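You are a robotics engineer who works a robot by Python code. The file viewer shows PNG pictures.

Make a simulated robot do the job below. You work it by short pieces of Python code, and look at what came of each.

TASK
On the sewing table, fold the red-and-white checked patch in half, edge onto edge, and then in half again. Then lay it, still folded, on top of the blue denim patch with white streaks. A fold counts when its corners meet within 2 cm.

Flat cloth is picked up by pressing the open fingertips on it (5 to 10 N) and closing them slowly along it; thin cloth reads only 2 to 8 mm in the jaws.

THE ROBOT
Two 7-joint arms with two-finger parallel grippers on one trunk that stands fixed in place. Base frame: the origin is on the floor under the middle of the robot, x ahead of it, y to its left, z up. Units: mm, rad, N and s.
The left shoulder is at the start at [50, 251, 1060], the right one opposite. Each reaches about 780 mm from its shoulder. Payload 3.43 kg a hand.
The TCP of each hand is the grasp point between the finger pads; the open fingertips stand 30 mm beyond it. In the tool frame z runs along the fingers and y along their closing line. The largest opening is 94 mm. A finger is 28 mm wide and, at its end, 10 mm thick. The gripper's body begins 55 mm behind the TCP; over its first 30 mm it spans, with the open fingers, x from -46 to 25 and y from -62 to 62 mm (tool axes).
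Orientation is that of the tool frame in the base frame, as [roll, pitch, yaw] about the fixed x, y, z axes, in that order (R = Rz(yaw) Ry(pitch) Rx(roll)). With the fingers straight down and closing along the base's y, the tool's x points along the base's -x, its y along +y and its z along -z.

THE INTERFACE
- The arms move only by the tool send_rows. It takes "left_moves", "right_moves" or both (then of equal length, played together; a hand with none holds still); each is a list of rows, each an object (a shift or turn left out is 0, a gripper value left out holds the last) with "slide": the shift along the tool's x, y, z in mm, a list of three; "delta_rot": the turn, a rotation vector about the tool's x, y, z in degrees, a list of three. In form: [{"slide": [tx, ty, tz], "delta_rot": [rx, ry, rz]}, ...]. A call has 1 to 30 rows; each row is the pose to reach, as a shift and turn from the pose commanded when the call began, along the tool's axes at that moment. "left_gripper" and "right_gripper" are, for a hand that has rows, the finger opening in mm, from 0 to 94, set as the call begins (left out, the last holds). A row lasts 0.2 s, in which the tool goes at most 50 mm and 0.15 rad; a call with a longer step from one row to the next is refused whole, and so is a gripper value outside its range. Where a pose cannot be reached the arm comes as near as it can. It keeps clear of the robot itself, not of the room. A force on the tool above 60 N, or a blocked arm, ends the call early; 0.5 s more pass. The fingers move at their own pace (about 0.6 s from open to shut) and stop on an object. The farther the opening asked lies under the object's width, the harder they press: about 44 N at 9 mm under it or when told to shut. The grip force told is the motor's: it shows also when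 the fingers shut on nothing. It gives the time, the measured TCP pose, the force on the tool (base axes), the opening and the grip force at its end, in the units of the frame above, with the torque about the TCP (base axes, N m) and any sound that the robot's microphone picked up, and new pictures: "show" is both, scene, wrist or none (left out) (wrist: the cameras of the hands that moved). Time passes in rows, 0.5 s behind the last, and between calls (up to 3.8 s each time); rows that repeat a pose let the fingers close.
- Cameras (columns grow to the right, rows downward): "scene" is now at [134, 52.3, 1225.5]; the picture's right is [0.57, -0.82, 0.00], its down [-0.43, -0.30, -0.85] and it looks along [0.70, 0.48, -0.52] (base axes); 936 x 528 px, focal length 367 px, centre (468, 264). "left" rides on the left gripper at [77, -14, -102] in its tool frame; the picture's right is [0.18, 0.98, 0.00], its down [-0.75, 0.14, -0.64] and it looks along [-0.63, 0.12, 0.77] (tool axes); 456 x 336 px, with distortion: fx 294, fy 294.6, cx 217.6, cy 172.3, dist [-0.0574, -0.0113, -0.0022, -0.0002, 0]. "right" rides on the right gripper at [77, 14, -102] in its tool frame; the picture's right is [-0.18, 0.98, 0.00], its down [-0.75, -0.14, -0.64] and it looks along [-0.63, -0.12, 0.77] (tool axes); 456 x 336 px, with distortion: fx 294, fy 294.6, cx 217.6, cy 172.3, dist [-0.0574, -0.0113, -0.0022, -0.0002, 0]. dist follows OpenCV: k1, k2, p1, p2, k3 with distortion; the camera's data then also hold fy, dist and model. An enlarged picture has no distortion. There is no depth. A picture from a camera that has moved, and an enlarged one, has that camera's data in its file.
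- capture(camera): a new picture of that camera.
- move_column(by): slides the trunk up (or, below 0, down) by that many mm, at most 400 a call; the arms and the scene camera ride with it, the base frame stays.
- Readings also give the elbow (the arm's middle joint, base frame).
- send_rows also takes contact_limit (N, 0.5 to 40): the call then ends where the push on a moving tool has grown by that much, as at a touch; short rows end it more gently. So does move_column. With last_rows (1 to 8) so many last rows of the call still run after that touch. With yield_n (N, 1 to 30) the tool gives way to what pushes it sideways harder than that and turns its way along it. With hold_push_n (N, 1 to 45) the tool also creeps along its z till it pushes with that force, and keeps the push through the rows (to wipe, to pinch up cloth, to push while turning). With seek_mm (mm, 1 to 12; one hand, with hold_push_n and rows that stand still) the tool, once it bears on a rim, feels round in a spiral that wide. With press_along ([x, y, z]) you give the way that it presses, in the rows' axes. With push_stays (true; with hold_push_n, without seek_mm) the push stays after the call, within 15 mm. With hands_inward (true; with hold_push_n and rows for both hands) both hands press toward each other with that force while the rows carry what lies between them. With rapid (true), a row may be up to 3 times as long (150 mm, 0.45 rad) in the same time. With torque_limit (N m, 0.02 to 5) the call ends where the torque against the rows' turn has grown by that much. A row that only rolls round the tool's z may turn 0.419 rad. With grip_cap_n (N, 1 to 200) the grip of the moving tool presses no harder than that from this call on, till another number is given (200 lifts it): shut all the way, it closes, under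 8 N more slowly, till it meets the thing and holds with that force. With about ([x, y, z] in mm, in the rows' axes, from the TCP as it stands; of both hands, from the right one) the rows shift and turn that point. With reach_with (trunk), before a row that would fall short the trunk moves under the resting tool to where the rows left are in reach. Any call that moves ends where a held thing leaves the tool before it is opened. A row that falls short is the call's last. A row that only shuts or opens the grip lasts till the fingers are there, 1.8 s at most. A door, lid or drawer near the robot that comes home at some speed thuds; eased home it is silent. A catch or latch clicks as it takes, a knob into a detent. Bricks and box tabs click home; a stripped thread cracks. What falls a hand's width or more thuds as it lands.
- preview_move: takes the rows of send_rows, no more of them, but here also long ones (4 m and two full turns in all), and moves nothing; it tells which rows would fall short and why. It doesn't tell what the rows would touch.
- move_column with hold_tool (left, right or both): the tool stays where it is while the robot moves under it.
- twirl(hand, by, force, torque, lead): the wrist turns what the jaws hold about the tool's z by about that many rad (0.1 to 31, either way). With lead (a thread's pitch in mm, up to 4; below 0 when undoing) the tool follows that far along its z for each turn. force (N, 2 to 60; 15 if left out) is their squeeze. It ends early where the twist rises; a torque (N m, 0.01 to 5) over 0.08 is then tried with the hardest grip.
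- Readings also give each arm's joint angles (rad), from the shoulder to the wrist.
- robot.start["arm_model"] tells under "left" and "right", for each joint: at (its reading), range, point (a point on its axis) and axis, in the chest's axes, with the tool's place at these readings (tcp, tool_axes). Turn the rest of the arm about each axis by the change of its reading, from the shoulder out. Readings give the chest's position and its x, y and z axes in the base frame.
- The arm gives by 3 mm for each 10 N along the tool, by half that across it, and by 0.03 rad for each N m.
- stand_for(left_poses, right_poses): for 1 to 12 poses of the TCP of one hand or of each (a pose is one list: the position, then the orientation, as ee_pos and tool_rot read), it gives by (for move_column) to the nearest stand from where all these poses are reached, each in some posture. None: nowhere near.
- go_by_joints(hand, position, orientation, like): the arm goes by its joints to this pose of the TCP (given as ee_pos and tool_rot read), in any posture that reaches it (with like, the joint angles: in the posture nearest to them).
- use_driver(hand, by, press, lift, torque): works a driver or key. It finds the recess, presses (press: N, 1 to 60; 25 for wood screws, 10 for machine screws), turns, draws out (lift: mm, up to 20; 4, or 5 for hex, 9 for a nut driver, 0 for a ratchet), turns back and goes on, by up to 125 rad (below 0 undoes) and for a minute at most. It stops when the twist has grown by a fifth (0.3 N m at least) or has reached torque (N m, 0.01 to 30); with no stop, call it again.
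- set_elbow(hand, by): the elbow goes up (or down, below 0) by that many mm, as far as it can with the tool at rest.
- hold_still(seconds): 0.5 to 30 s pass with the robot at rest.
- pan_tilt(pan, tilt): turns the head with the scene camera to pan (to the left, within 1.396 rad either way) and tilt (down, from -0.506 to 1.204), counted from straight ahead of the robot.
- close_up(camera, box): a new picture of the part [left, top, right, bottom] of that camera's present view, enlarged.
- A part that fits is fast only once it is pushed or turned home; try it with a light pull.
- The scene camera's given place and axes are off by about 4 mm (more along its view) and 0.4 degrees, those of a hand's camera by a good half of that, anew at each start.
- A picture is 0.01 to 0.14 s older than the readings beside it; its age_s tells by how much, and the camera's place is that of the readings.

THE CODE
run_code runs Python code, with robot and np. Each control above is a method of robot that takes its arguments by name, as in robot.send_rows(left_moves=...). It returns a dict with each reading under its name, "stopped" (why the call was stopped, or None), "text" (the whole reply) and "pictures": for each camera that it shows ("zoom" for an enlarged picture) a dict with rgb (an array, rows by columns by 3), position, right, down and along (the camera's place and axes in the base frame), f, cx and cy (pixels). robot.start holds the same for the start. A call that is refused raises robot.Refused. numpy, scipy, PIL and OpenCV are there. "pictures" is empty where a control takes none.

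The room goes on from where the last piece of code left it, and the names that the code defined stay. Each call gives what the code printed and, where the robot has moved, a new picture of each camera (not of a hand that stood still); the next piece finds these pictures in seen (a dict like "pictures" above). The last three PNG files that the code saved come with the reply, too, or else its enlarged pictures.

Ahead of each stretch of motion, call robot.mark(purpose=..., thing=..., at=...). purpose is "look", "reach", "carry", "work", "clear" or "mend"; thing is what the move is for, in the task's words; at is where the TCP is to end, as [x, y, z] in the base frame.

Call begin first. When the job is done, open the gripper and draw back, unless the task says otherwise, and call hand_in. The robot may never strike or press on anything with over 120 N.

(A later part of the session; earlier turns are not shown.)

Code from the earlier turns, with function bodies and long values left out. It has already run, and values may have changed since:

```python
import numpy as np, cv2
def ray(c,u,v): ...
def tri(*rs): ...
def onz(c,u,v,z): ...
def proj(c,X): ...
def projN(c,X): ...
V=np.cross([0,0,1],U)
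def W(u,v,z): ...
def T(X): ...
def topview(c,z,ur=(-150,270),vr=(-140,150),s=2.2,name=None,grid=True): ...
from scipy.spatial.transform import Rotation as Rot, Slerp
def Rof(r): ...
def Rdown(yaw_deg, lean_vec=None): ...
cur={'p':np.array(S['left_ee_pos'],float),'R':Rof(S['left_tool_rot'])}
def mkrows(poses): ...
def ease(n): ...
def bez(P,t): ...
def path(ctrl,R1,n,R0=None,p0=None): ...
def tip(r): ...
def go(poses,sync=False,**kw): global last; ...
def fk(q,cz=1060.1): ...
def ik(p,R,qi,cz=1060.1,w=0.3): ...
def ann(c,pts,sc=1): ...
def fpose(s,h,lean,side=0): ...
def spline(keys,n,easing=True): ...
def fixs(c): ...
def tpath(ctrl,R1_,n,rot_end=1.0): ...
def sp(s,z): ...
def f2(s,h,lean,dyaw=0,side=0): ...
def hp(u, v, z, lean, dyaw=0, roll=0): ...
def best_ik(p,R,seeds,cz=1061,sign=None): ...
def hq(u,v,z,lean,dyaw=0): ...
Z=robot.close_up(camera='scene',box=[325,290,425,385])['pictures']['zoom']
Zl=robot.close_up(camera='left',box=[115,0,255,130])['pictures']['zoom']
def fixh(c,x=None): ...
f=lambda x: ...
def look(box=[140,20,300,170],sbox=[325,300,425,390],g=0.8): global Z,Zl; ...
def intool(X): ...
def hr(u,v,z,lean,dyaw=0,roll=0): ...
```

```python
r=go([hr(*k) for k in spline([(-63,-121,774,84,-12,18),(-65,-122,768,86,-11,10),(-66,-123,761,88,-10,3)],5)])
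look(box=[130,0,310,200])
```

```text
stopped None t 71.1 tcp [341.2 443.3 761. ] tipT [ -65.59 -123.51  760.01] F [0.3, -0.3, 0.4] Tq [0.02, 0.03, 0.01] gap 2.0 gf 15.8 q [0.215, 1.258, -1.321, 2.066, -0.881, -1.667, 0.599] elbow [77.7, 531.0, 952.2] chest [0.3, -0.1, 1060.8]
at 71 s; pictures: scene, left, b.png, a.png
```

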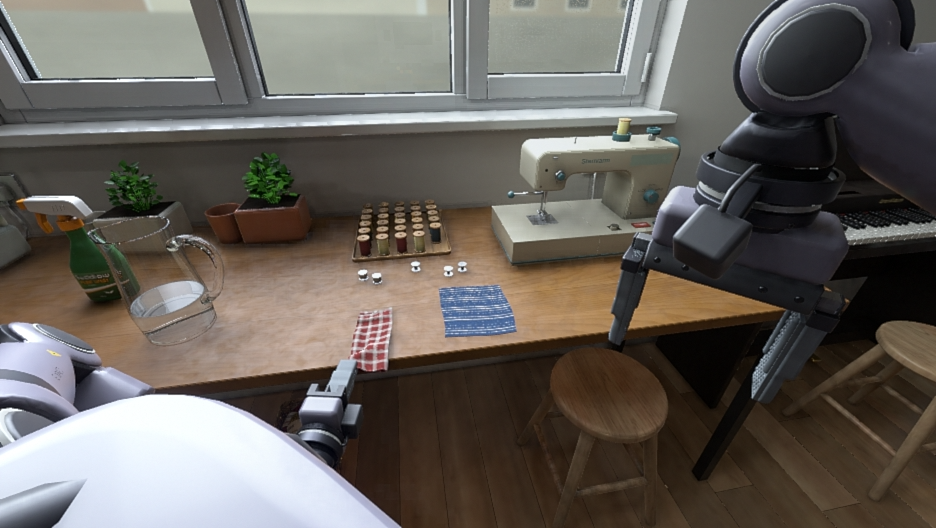

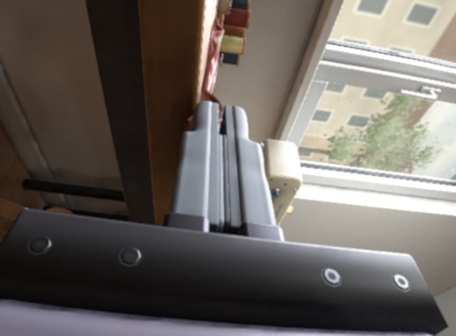

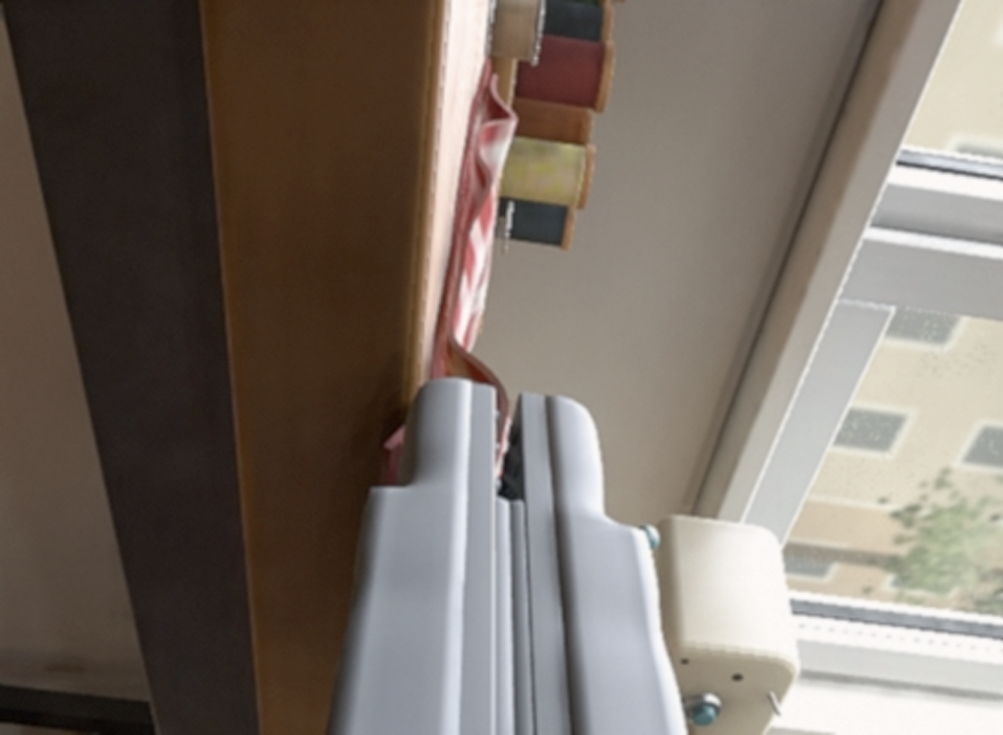

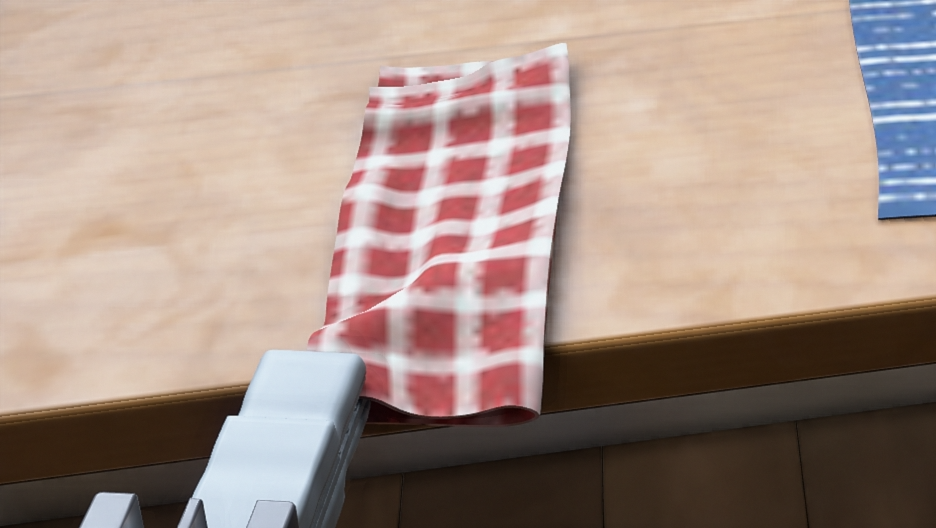

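```python
robot.mark(purpose='reach',thing='near end of the folded red-and-white checked patch',at=hq(-42,-114,752,88,-4)[0].tolist())
poses=[hr(-66,-123,761,88,-10,3),hr(-66,-123,763,88,-10,3),hr(-66,-123.5,765,88,-10,3),hr(-66,-125,765,88,-10,3)]+[hr(*k) for k in spline([(-66,-125,765,88,-10,3),(-63,-141,762,88,-9,2),(-52,-149,755,88,-6,0),(-43,-147,751,88,-4,0)],7)]
r=go(poses,left_gripper=24)
look(box=[130,0,310,200])
topview(fixs(Z),752,ur=(-120,80),vr=(-160,80),s=3,name='t2.png');
```

```text
stopped None t 74.1 tcp [341.7 408.2 751.4] tipT [ -43.26 -147.37  750.43] F [0.6, -0.5, -1.2] Tq [0.03, -0.03, -0.03] gap 23.8 gf 0.0 q [0.25, 1.091, -1.33, 2.047, -0.859, -1.819, 0.532] elbow [93.0, 503.2, 911.0] chest [0.3, -0.1, 1061.4]
at 74 s; pictures: scene, left, b.png, a.png, t2.png
```

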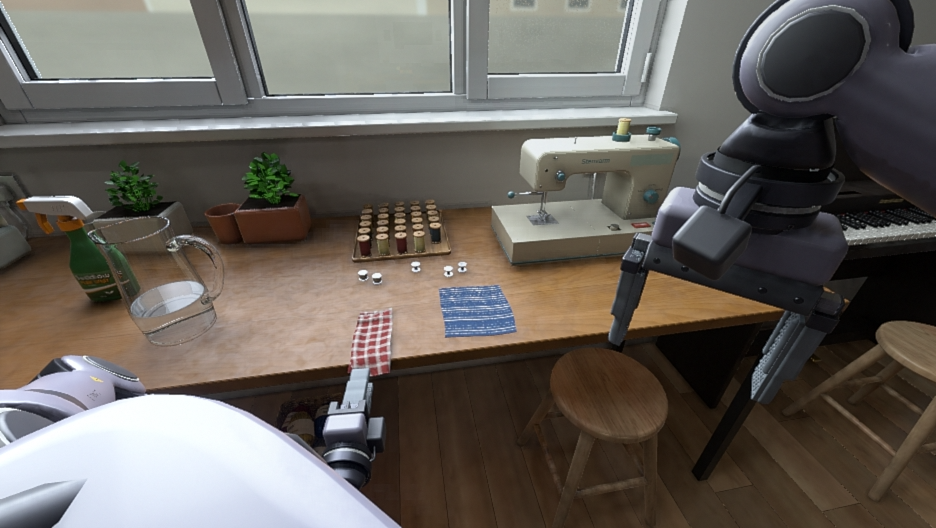

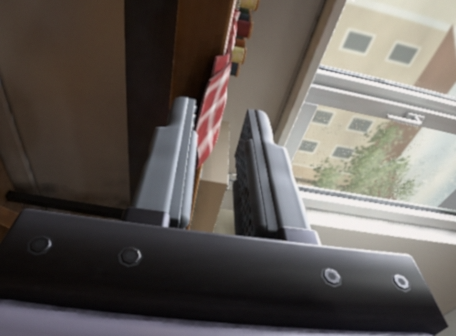

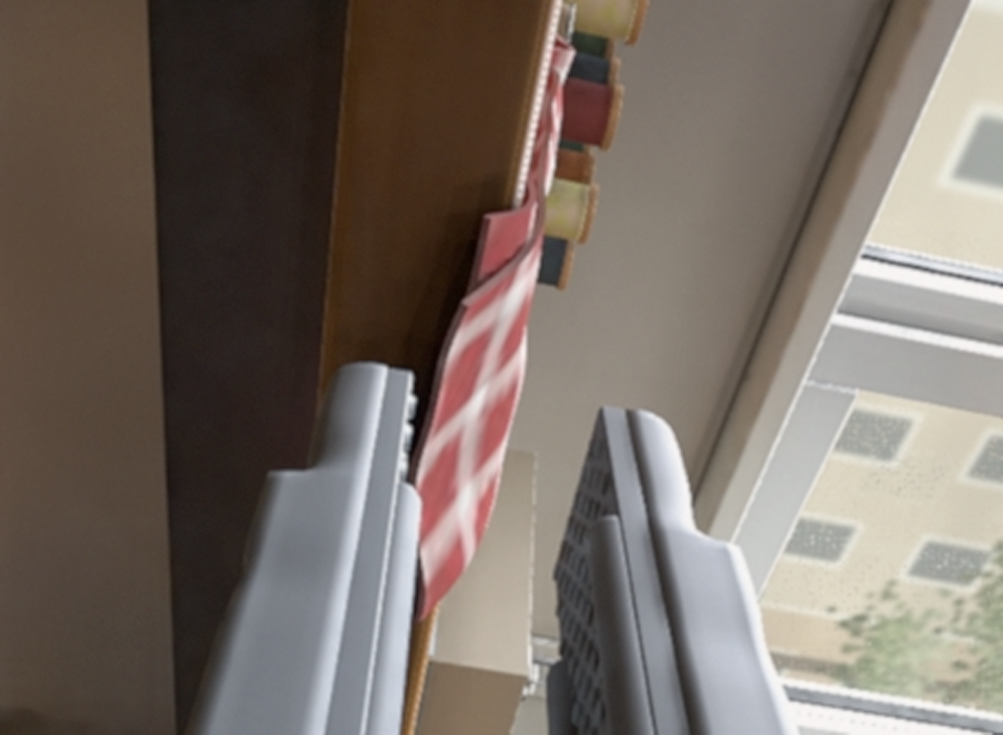

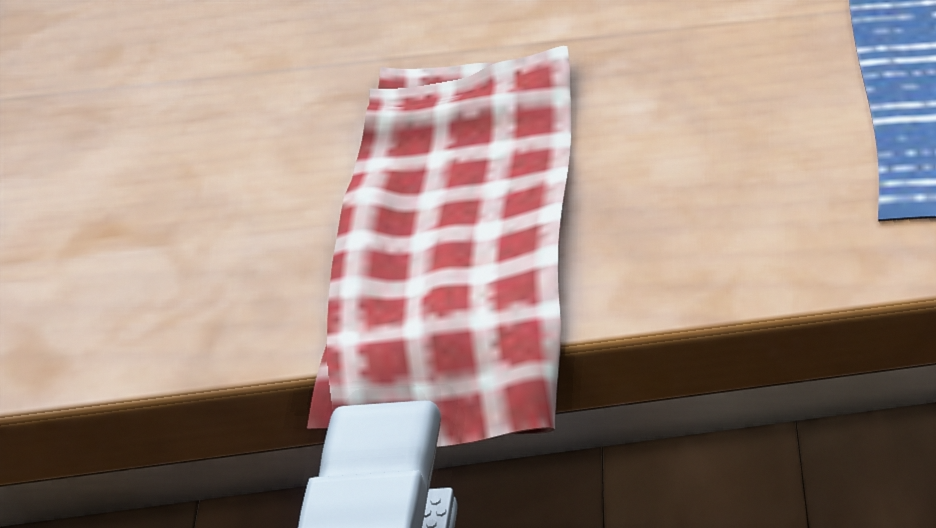

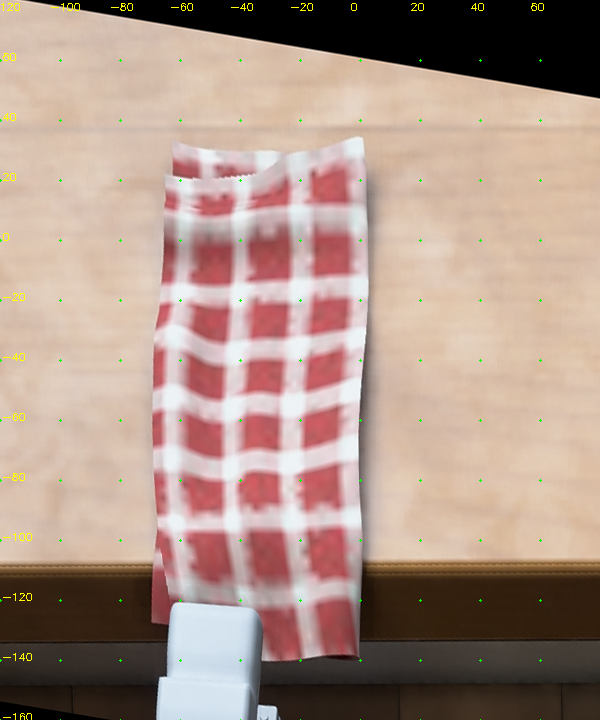

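```python
print('Tn',T(tri(ray(fixh(Zl),464/2.2,301/2.2),(W(-61,-134,900),np.array([0,0,-1.])))[0]),'Bn',T(tri(ray(fixh(Zl),484/2.2,214/2.2),ray(fixs(Z),307,428))[0]))
def trap(n,a=0.2):
    t=np.linspace(0,1,2001);v=np.minimum(1,np.minimum(t,1-t)/a);s=np.cumsum(v);s/=s[-1]
    return np.interp(np.arange(1,n+1)/n,t,s)
def clear(poses,gap,vmin=-139,ztop=762):
    worst=1e9
    for i,(p,R) in enumerate(poses):
        pts=[(x,s*y,30) for x in(-14,14) for s in(-1,1) for y in(gap/2,gap/2+10)]+[(x,y,z) for x in(-46,25) for y in(-62,62) for z in(-55,-85)]+[(x,y,z) for x in(55,105) for y in(-40,10) for z in(-80,-130)]
        for X in pts:
            t=T(p+R@np.array(X,float));d=max(vmin-t[1],t[2]-ztop)
            if d<worst: worst=d;w=(i,X,t)
    return round(worst,1),w
def steps(poses):
    P_=[(cur['p'],cur['R'])]+poses
    return round(max(np.linalg.norm(a[0]-b[0]) for a,b in zip(P_[:-1],P_[1:])),1),round(max(Rot.from_matrix(a[1].T@b[1]).magnitude() for a,b in zip(P_[:-1],P_[1:])),3)
poses=[]
for t in trap(29,0.15):
    x=bez([(-43,-147,751),(-45,-165,830),(-35,-55,850),(-33,-48,768)],t)
    poses.append(hp(*x,88*(1-t),-4*(1-t),180*(1-t)))
print(steps(poses),clear(poses,70))
print(robot.preview_move(left_moves=mkrows(poses))['text'])
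```

```text
Tn [ -62.13 -133.44  745.11] Bn [ -71.04 -121.81  746.01]
(np.float64(9.9), 0.144) (np.float64(6.0), (28, (-14, -35.0, 30), array([-47., -13., 768.])))
every row is in reach
at 74 s; pictures: scene
```

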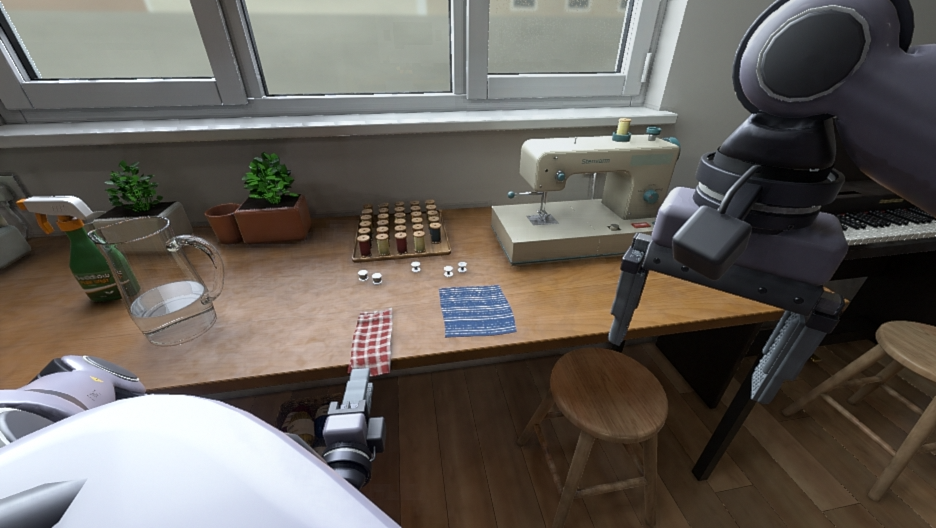

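```python
robot.mark(purpose='reach',thing='middle of the folded red-and-white checked patch',at=W(-33,-48,783).tolist())
r=go(poses,left_gripper=70)
cur['p']=np.array(r['left_ee_pos'],float);Rv=cur['R'].copy()
p=W(-33,-48,0)
r=go([(p+[0,0,z],Rv) for z in (793,789,786,784,782,780,778,776)],contact_limit=2)
look(box=[60,0,456,230],sbox=[315,285,435,385])
```

```text
stopped None t 80.1 tcp [443.3 489.6 798.3] tipT [-32.3  -47.73 768.3 ] F [0.2, 0.7, -0.7] Tq [0.0, 0.03, 0.02] gap 69.6 gf 0.2 q [0.658, 1.065, -0.504, 1.445, 1.147, -1.724, 2.473] elbow [154.5, 506.1, 952.7] chest [0.3, -0.1, 1061.5]
stopped stopped in row 7 (left hand): the force on the tool changed by as much as was asked; the commanded pose now lies on the row's line, as far along as the tool got t 82.1 tcp [442.5 490.3 782.4] tipT [-33.36 -47.75 752.4 ] F [-0.2, 0.9, 1.8] Tq [0.0, 0.02, -0.02] gap 69.6 gf 0.2 q [0.632, 1.056, -0.51, 1.429, 1.134, -1.688, 2.464] elbow [155.1, 504.4, 945.2] chest [0.3, -0.1, 1061.5]
at 82 s; pictures: scene, left, b.png, a.png
```

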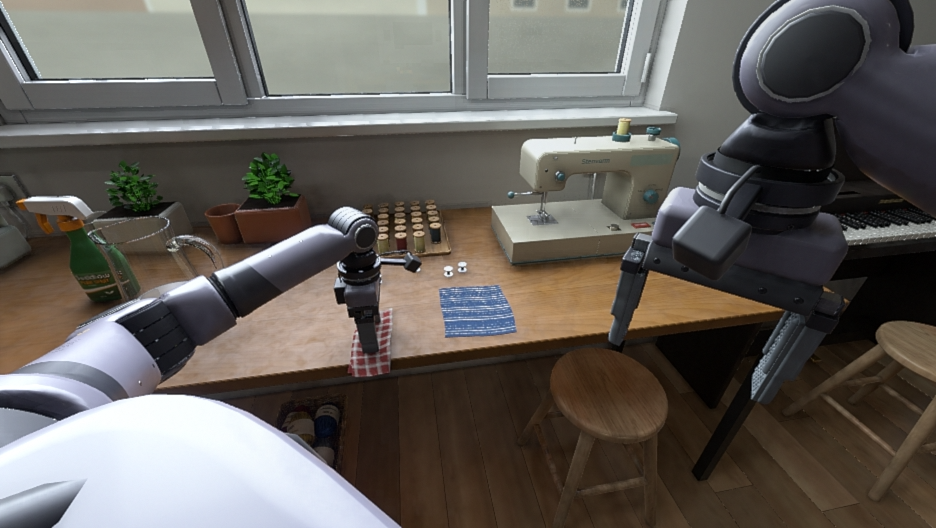

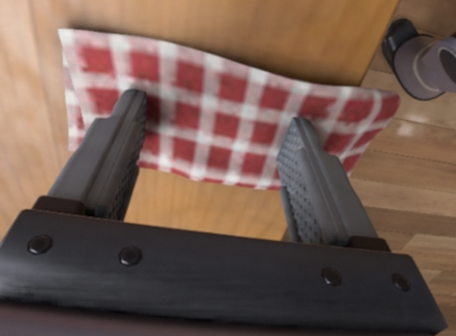

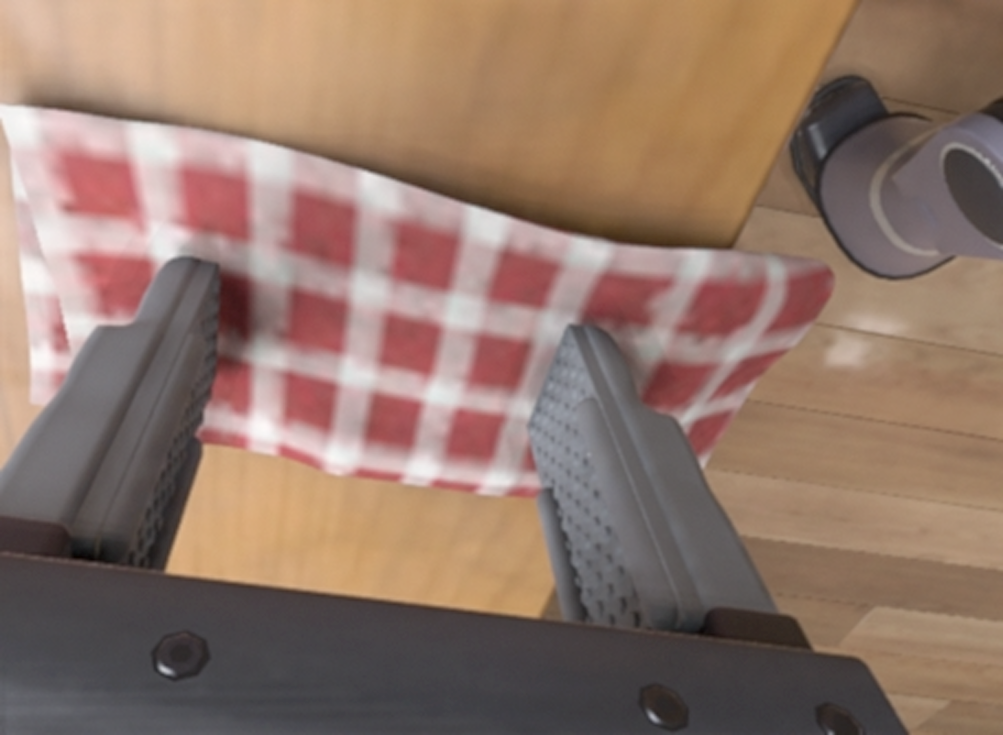

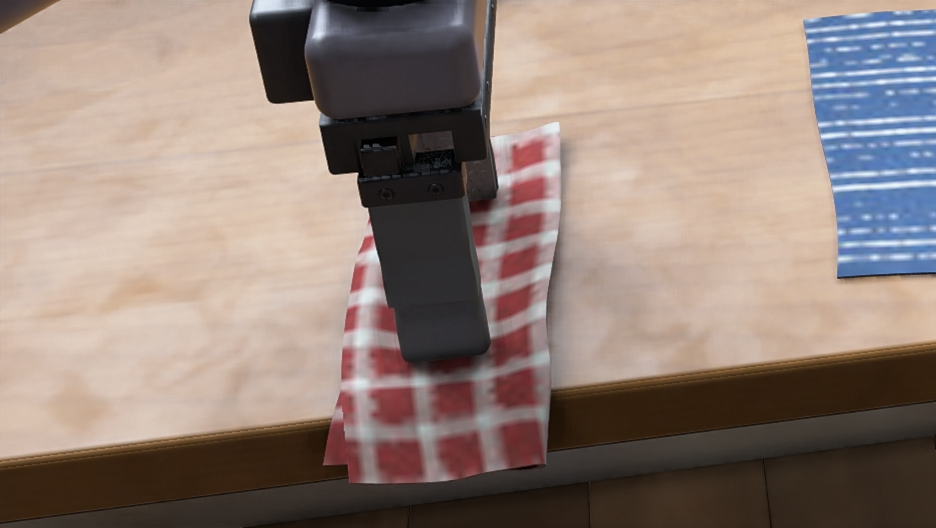

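```python
pc=cur['p'].copy();pc[2]-=0.3;cur['p']=pc.copy()
Rz=lambda a: Rot.from_euler('z',a,degrees=True).as_matrix()
robot.mark(purpose='work',thing='folded red-and-white checked patch, turned end for end for the second fold',at=(pc-8*V).tolist())
n=17;poses=[]
for i in range(1,n+1):
    t=i/n
    dv=26*(0.5-0.5*np.cos(np.pi*min(1,t/0.45)))
    ang=np.interp(t,[0,0.12,0.3,0.92,1],[0,1,13,86,90])
    poses.append((pc+dv*V,Rz(-ang)@Rv))
print(steps(poses))
r=go(poses,hold_push_n=4,sync=True)
look(box=[0,0,456,230],sbox=[315,285,435,385])
```

```text
(np.float64(5.3), 0.121)
stopped None t 85.8 tcp [461.8 508.1 782.4] tipT [-32.56 -21.5  752.4 ] F [-0.5, 0.5, 3.4] Tq [0.01, 0.02, 0.03] gap 69.6 gf 0.1 q [0.777, 1.049, -0.656, 1.281, 1.168, -1.639, 0.827] elbow [173.9, 504.7, 960.0] chest [0.1, -0.4, 1061.5]
at 86 s; pictures: scene, left, b.png, a.png
```

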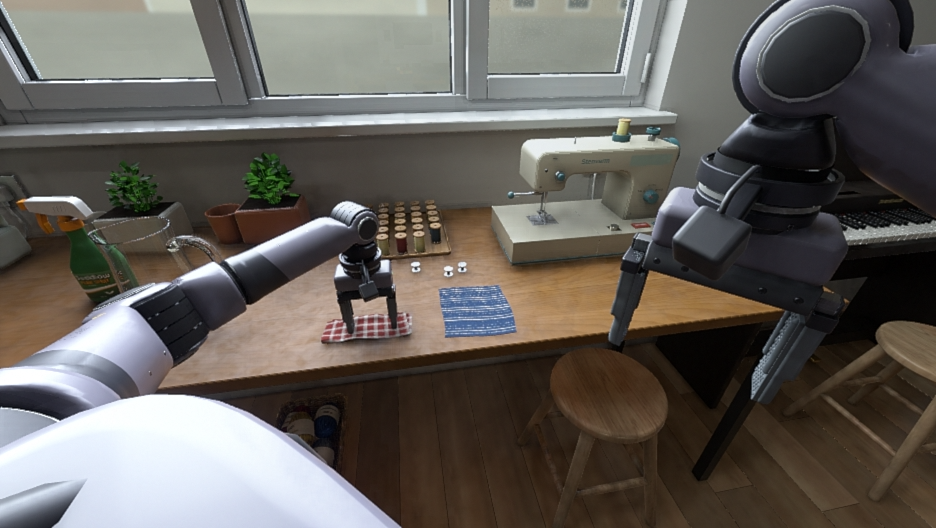

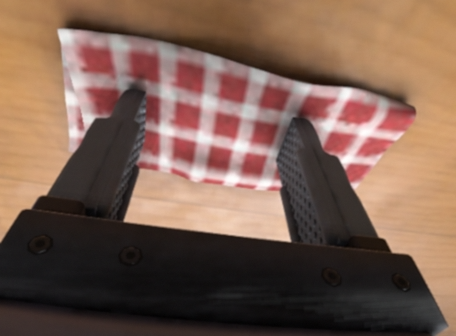

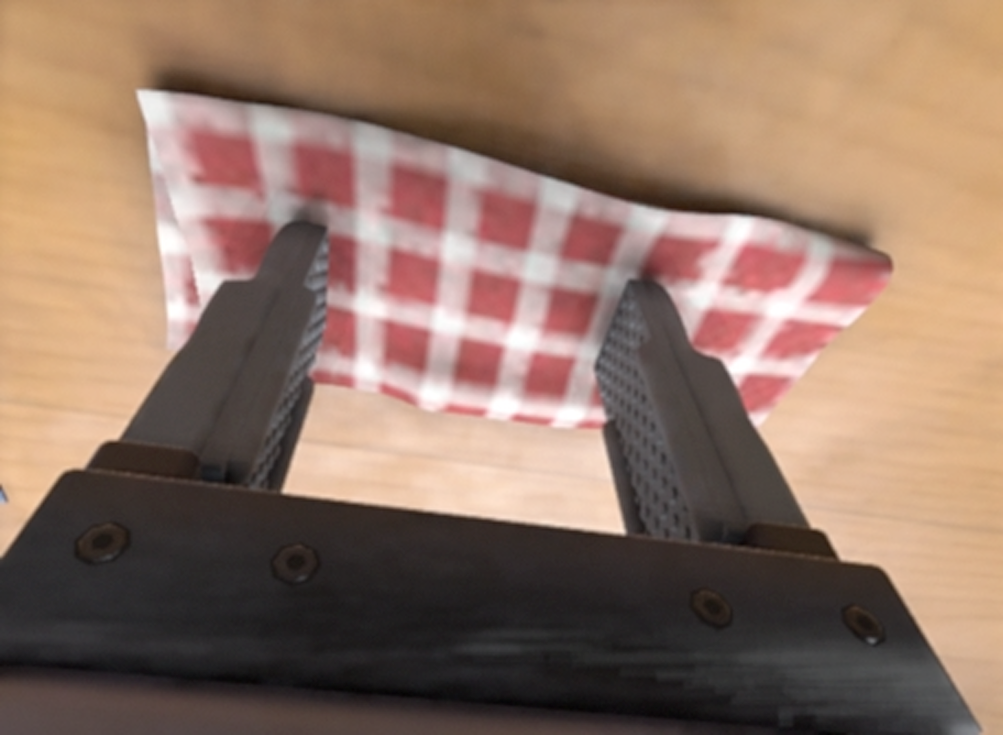

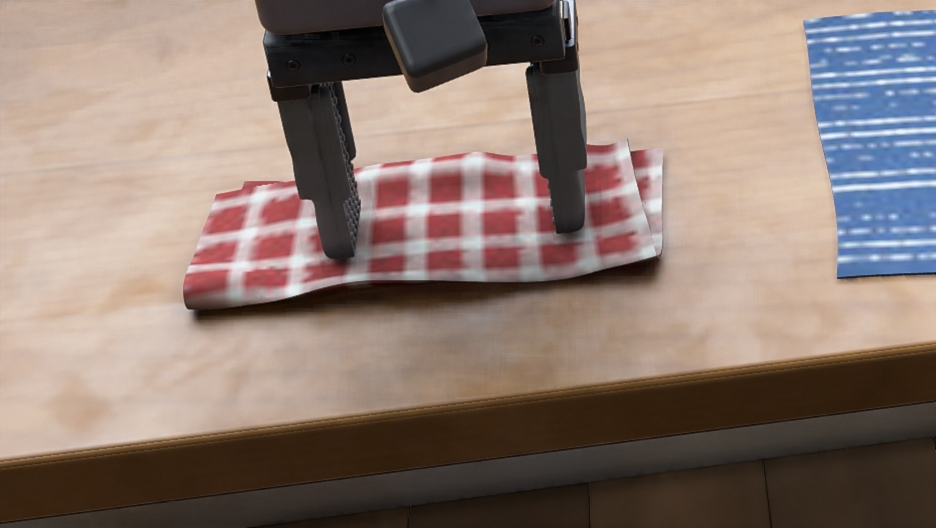

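```python
pc=cur['p'].copy();Rm_=cur['R'].copy()
n=17;poses=[]
for i in range(1,n+1):
    t=i/n
    dv=-35.5*(0.5-0.5*np.cos(np.pi*np.clip((t-0.35)/0.65,0,1)))
    ang=np.interp(t,[0,0.08,0.75,0.9,1],[0,4,81,88,88.5])
    poses.append((pc+dv*V,Rz(-ang)@Rm_))
print(steps(poses))
r=go(poses,hold_push_n=4,sync=True)
look(box=[0,0,456,230],sbox=[315,285,435,385])
topview(robot.capture(camera='left')['pictures']['left'],753,ur=(-120,80),vr=(-160,80),s=3,name='t1.png');
```

```text
(np.float64(5.0), 0.118)
stopped None t 89.4 tcp [436.7 483.9 782.7] tipT [-32.73 -56.43 752.7 ] F [1.1, 0.6, 4.4] Tq [0.01, 0.01, 0.01] gap 69.6 gf 0.1 q [0.733, 1.157, -0.733, 1.477, 1.265, -1.583, -0.581] elbow [151.2, 519.2, 973.9] chest [0.2, -0.3, 1061.5]
at 89 s; pictures: scene, left, b.png, a.png, t1.png
```

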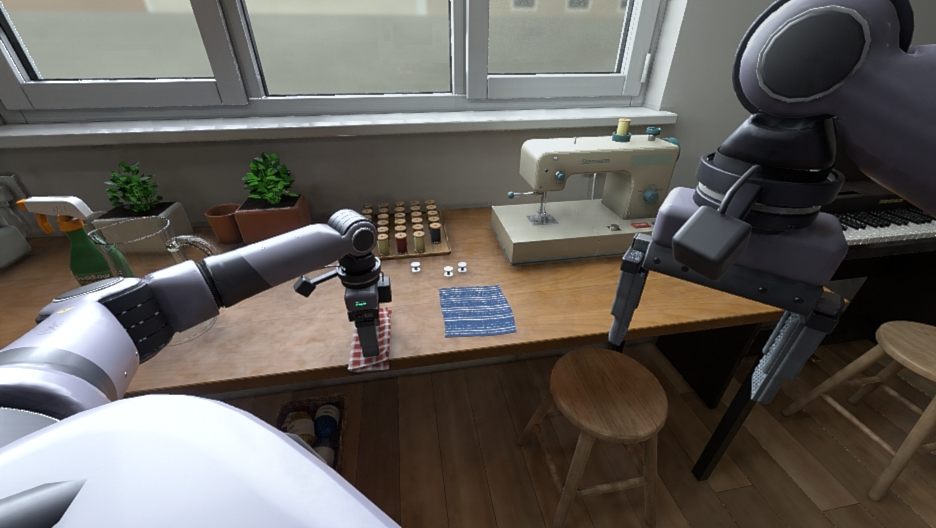

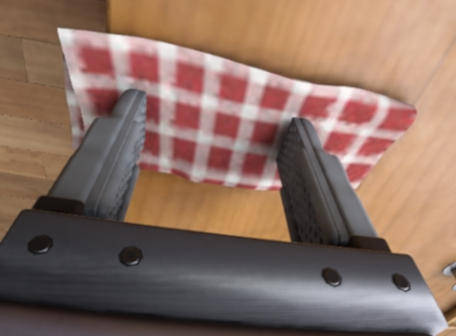

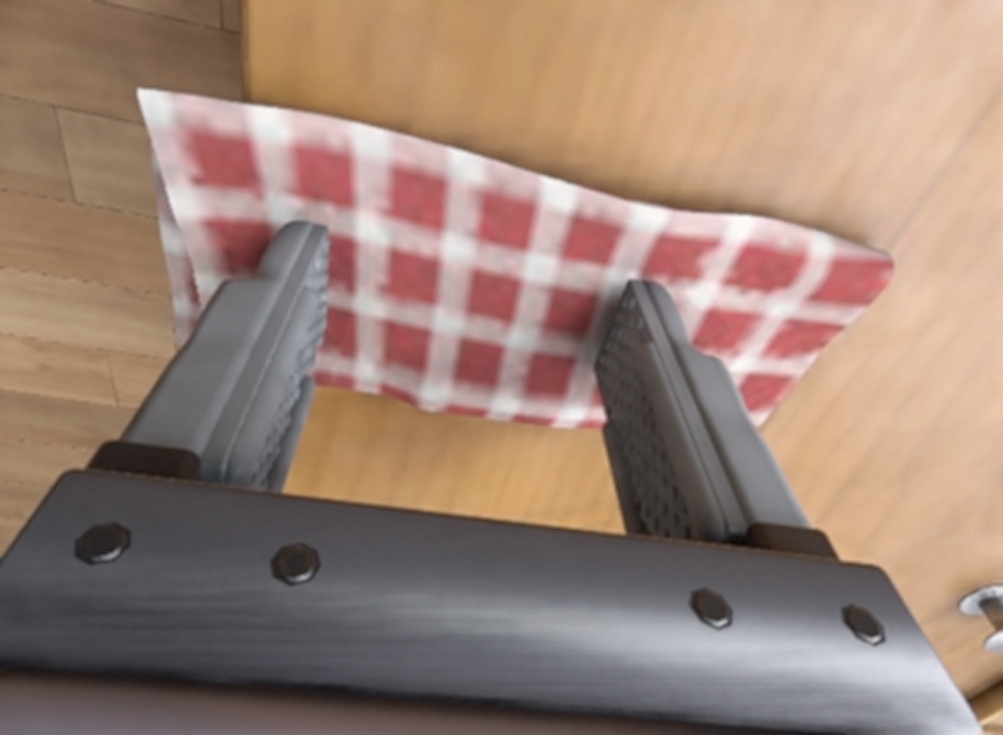

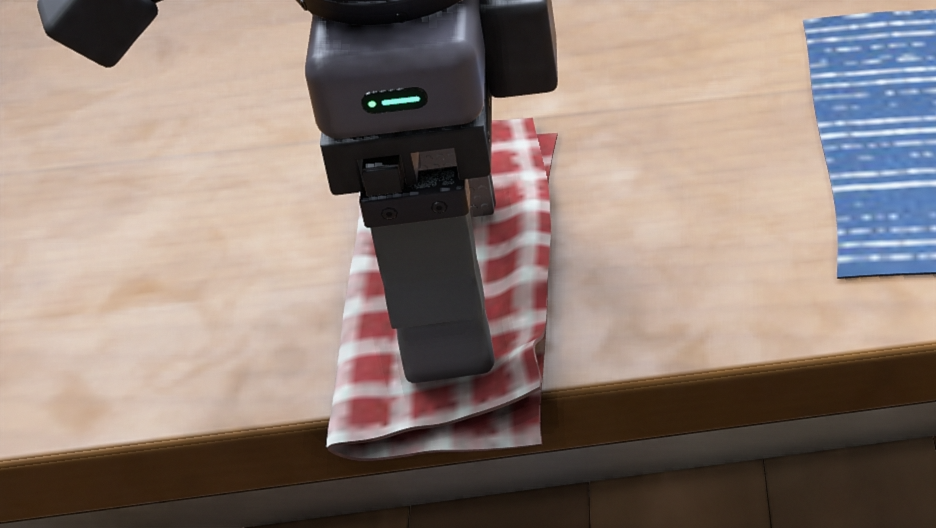

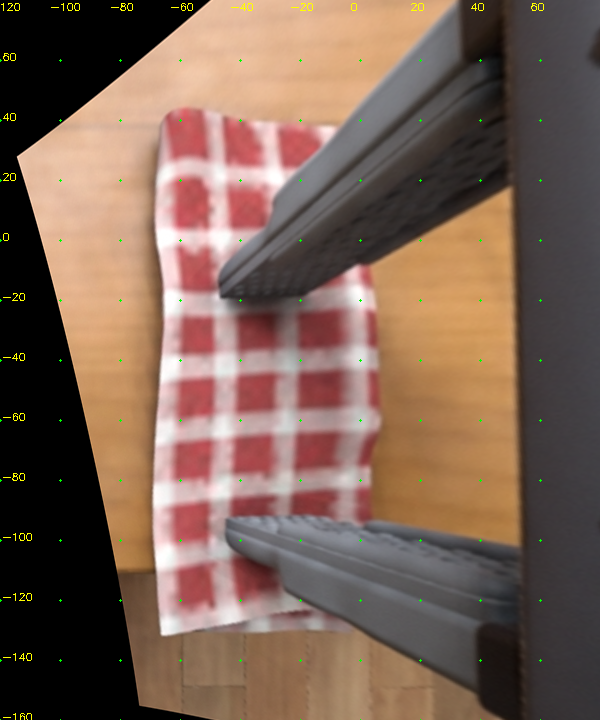

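```python
robot.mark(purpose='reach',thing='overhanging end of the folded red-and-white checked patch',at=hq(-24,-113,753,88,0)[0].tolist())
cur['p']=np.array(r['left_ee_pos'],float)-[0,0,1.5]
x0=T(cur['p'])-[0,0,30]
poses=[]
for t in trap(20,0.2):
    x=bez([x0,(x0[0],x0[1],830),(-28,-120,850),(-25,-185,800),(-24,-152,757)],t)
    s=np.clip((t-0.06)/0.94,0,1)
    poses.append(hq(*x,88*s,1.5*(1-s)))
print(steps(poses),clear(poses[2:],70,vmin=-134,ztop=764))
pv=robot.preview_move(left_moves=mkrows(poses))['text'];print(pv)
if 'every row' in pv and clear(poses[2:],70,vmin=-134,ztop=764)[0]>5:
    r=go(poses)
    look(box=[110,0,330,200],sbox=[315,295,425,390])
    topview(fixs(Z),752,ur=(-120,80),vr=(-160,80),s=3,name='t2.png');
```

```text
(np.float64(15.3), 0.102) (np.float64(6.9), (0, (14, -45.0, 30), array([ -45.55, -103.6 ,  770.89])))
every row is in reach
stopped None t 93.7 tcp [352.  388.9 758.2] tipT [ -24.48 -153.47  756.96] F [0.4, -0.5, -0.4] Tq [0.0, 0.02, -0.04] gap 69.6 gf 0.1 q [0.241, 0.984, -1.246, 2.04, -0.848, -1.88, 0.417] elbow [100.8, 488.5, 886.9] chest [0.2, -0.1, 1061.5]
at 94 s; pictures: scene, left, b.png, a.png, t2.png
```

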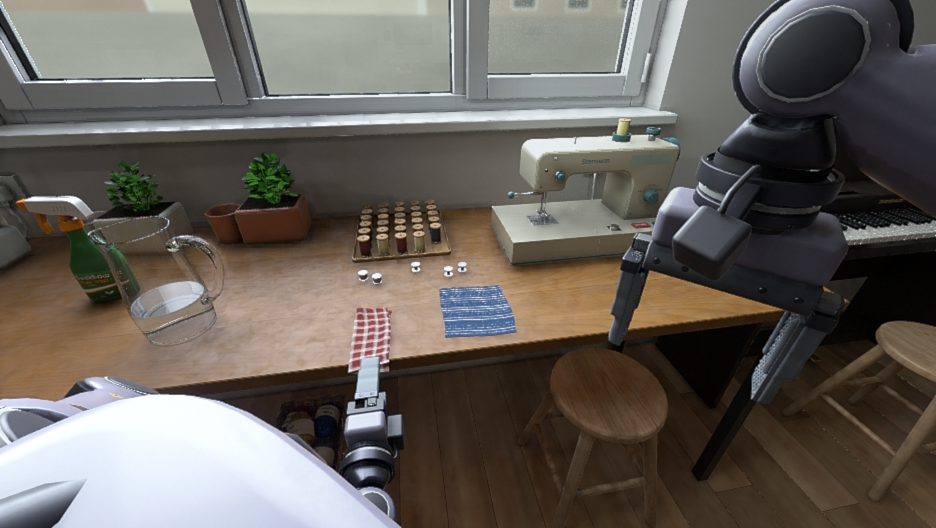

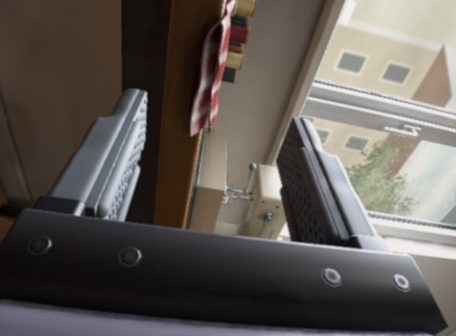

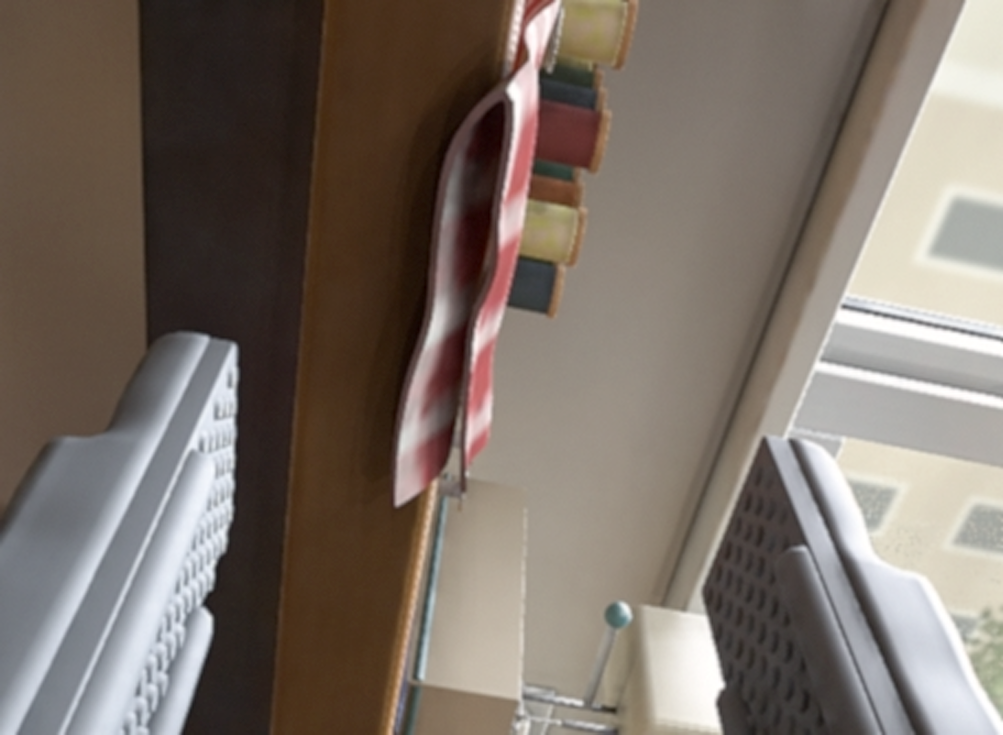

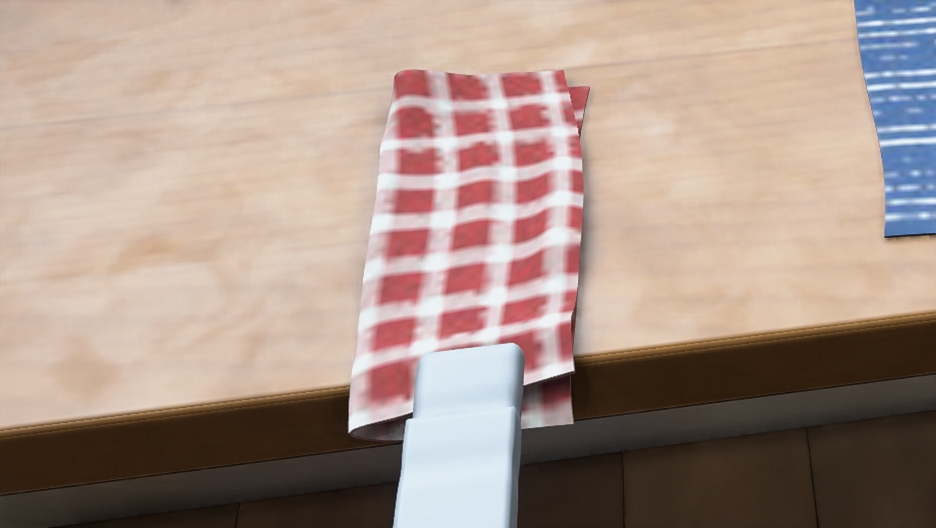

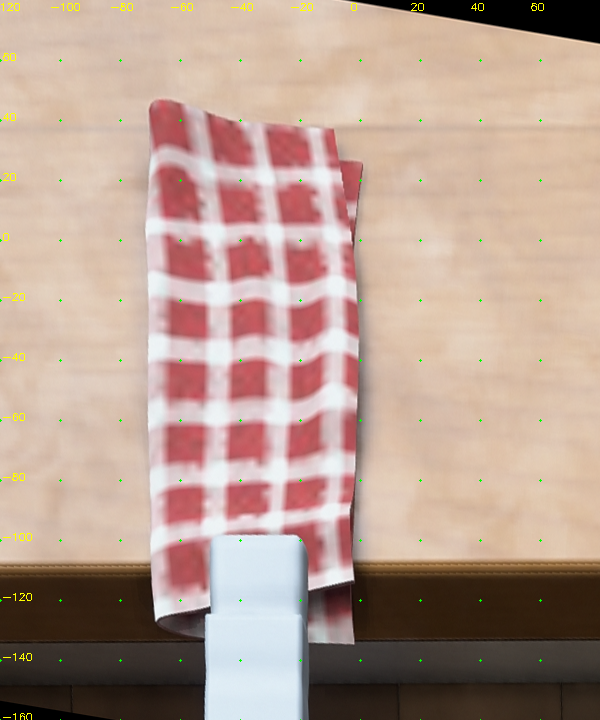

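```python
for n,a,b in [('top',(463,497),(575,371)),('bot',(396,506),(574,423)),('crease',(508,90),(349,432))]:
    X,e=tri(ray(fixh(Zl),a[0]/2.2,a[1]/2.2),ray(fixs(Z),*b));print(n,T(X),np.round(e,1))
cur['p']=np.array(r['left_ee_pos'],float)
x0=T(tip(r))
poses=[hq(*(x0+(np.array([-23,-112.8,753.5])-x0)*t),88,0) for t in ease(9)]
r=go(poses,left_gripper=32,contact_limit=3)
look(box=[110,0,330,200],sbox=[315,295,425,390])
```

```text
top [  -0.82 -118.02  756.08] [0.5 0.5]
bot [  -2.54 -127.89  744.62] [0.2 0.2]
crease [ -68.47 -125.64  750.73] [0. 0.]
stopped None t 96.2 tcp [383.8 415.6 752. ] tipT [ -21.29 -112.07  750.85] F [-0.4, 0.1, -1.0] Tq [0.03, 0.02, 0.04] gap 36.5 gf 0.0 q [0.222, 0.998, -1.126, 1.951, -0.806, -1.74, 0.429] elbow [98.3, 492.8, 891.4] chest [0.3, -0.1, 1061.3]
at 96 s; pictures: scene, left, b.png, a.png
```

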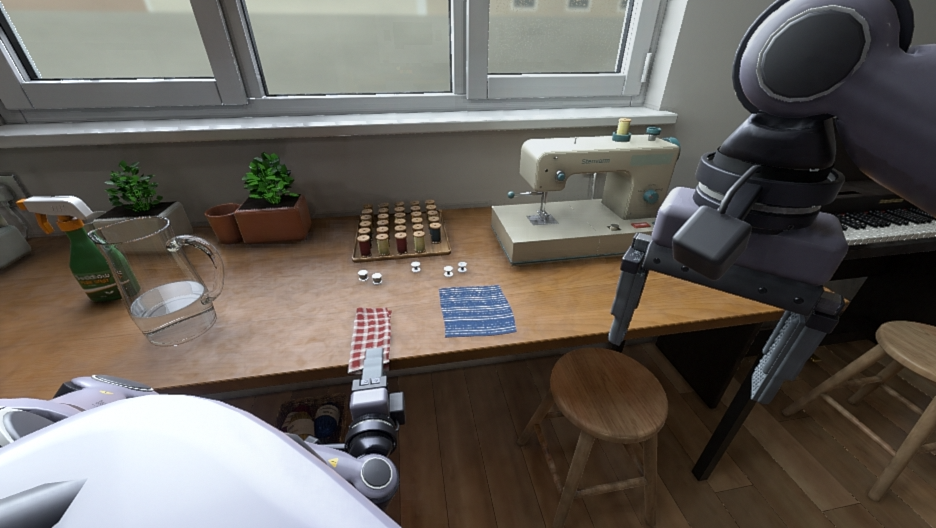

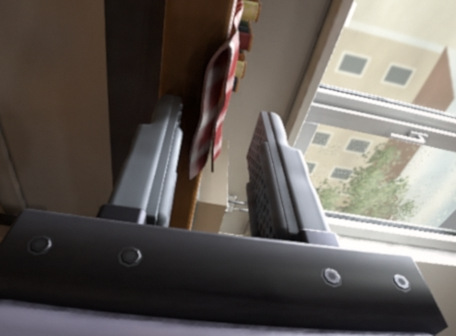

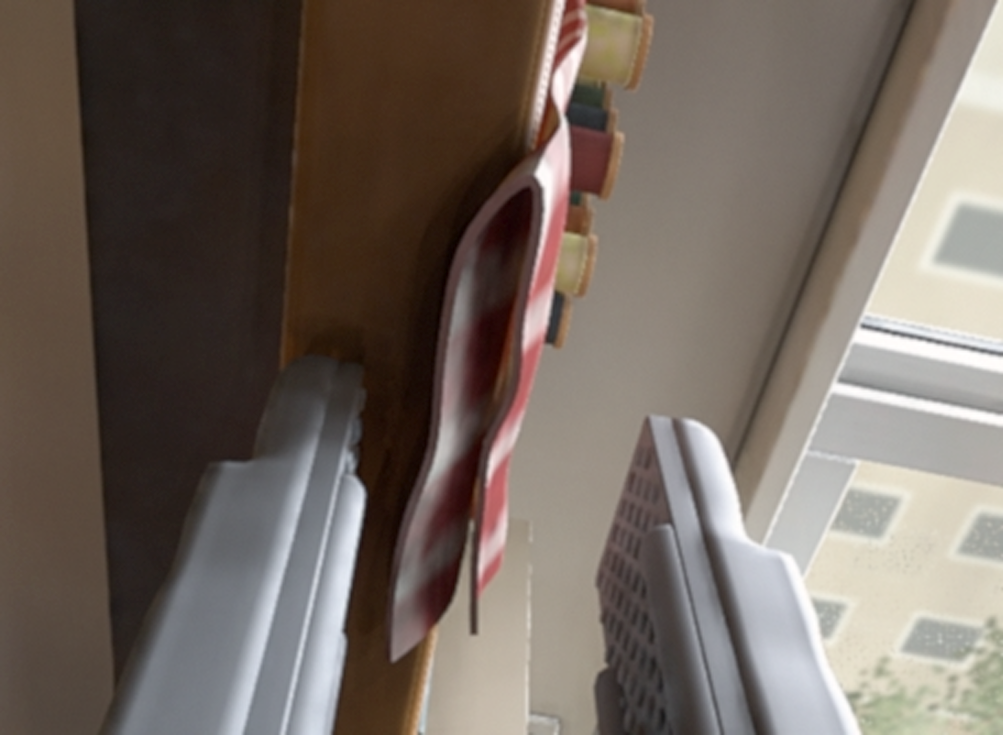

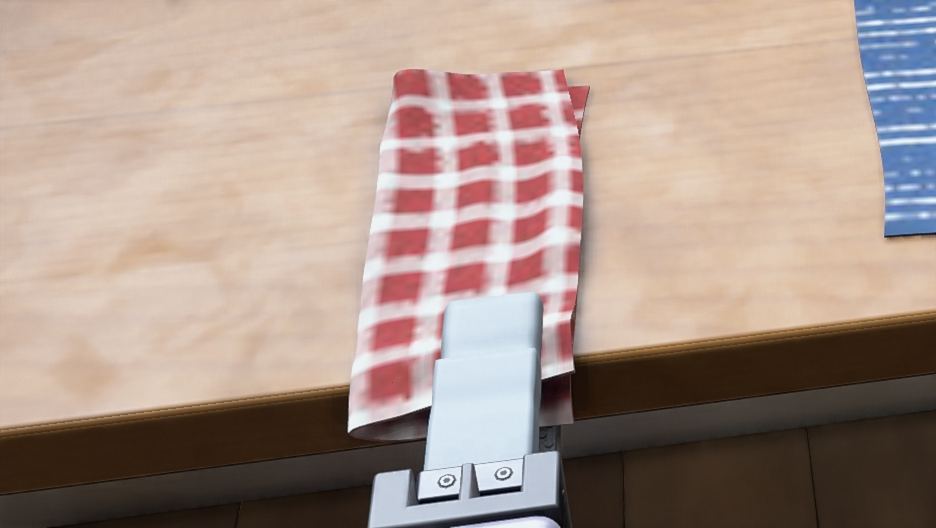

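```python
cur['p']=np.array(r['left_ee_pos'],float)
u0=-21.3
r=go([hq(u0,-112.3,752,88)]+[hq(u0,-112.3,753,88)]*4,left_gripper=0,grip_cap_n=14)
fk2=[(u0,-112.3,753,88),(u0,-108,775,81),(u0,-93,799,63),(u0,-62,813,39),(u0,-30,811,15),(u0,-6,797,-2),(u0,7,781,-11),(u0,10,771,-13)]
print(robot.preview_move(left_moves=mkrows([hq(*k) for k in spline(fk2,24)]))['text'])
robot.mark(purpose='work',thing='second fold of the red-and-white checked patch',at=hq(*fk2[-1])[0].tolist())
if r['left_finger_gap']>3:
    poses=[hq(*k) for k in spline(fk2[:4],12)];print(steps(poses))
    r=go(poses)
look(box=[80,0,400,240],sbox=[315,280,425,385])
```

```text
stopped None t 97.7 tcp [383.2 416.5 754.9] tipT [ -22.35 -111.87  753.75] F [-0.9, 0.3, 0.1] Tq [0.04, -0.05, 0.0] gap 14.3 gf 0.8 q [0.222, 1.002, -1.124, 1.958, -0.803, -1.74, 0.424] elbow [96.3, 492.0, 893.4] chest [0.3, -0.1, 1061.3]
every row is in reach
(np.float64(14.8), 0.129)
stopped None t 100.7 tcp [427.8 460.5 838. ] tipT [-22.41 -60.36 814.65] F [0.6, -0.5, -0.1] Tq [0.0, 0.01, 0.0] gap 2.7 gf 13.8 q [0.504, 1.339, -0.668, 2.1, 0.642, -1.466, -0.086] elbow [102.0, 538.0, 1000.8] chest [0.3, -0.1, 1061.3]
at 101 s; pictures: scene, left, b.png, a.png
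```

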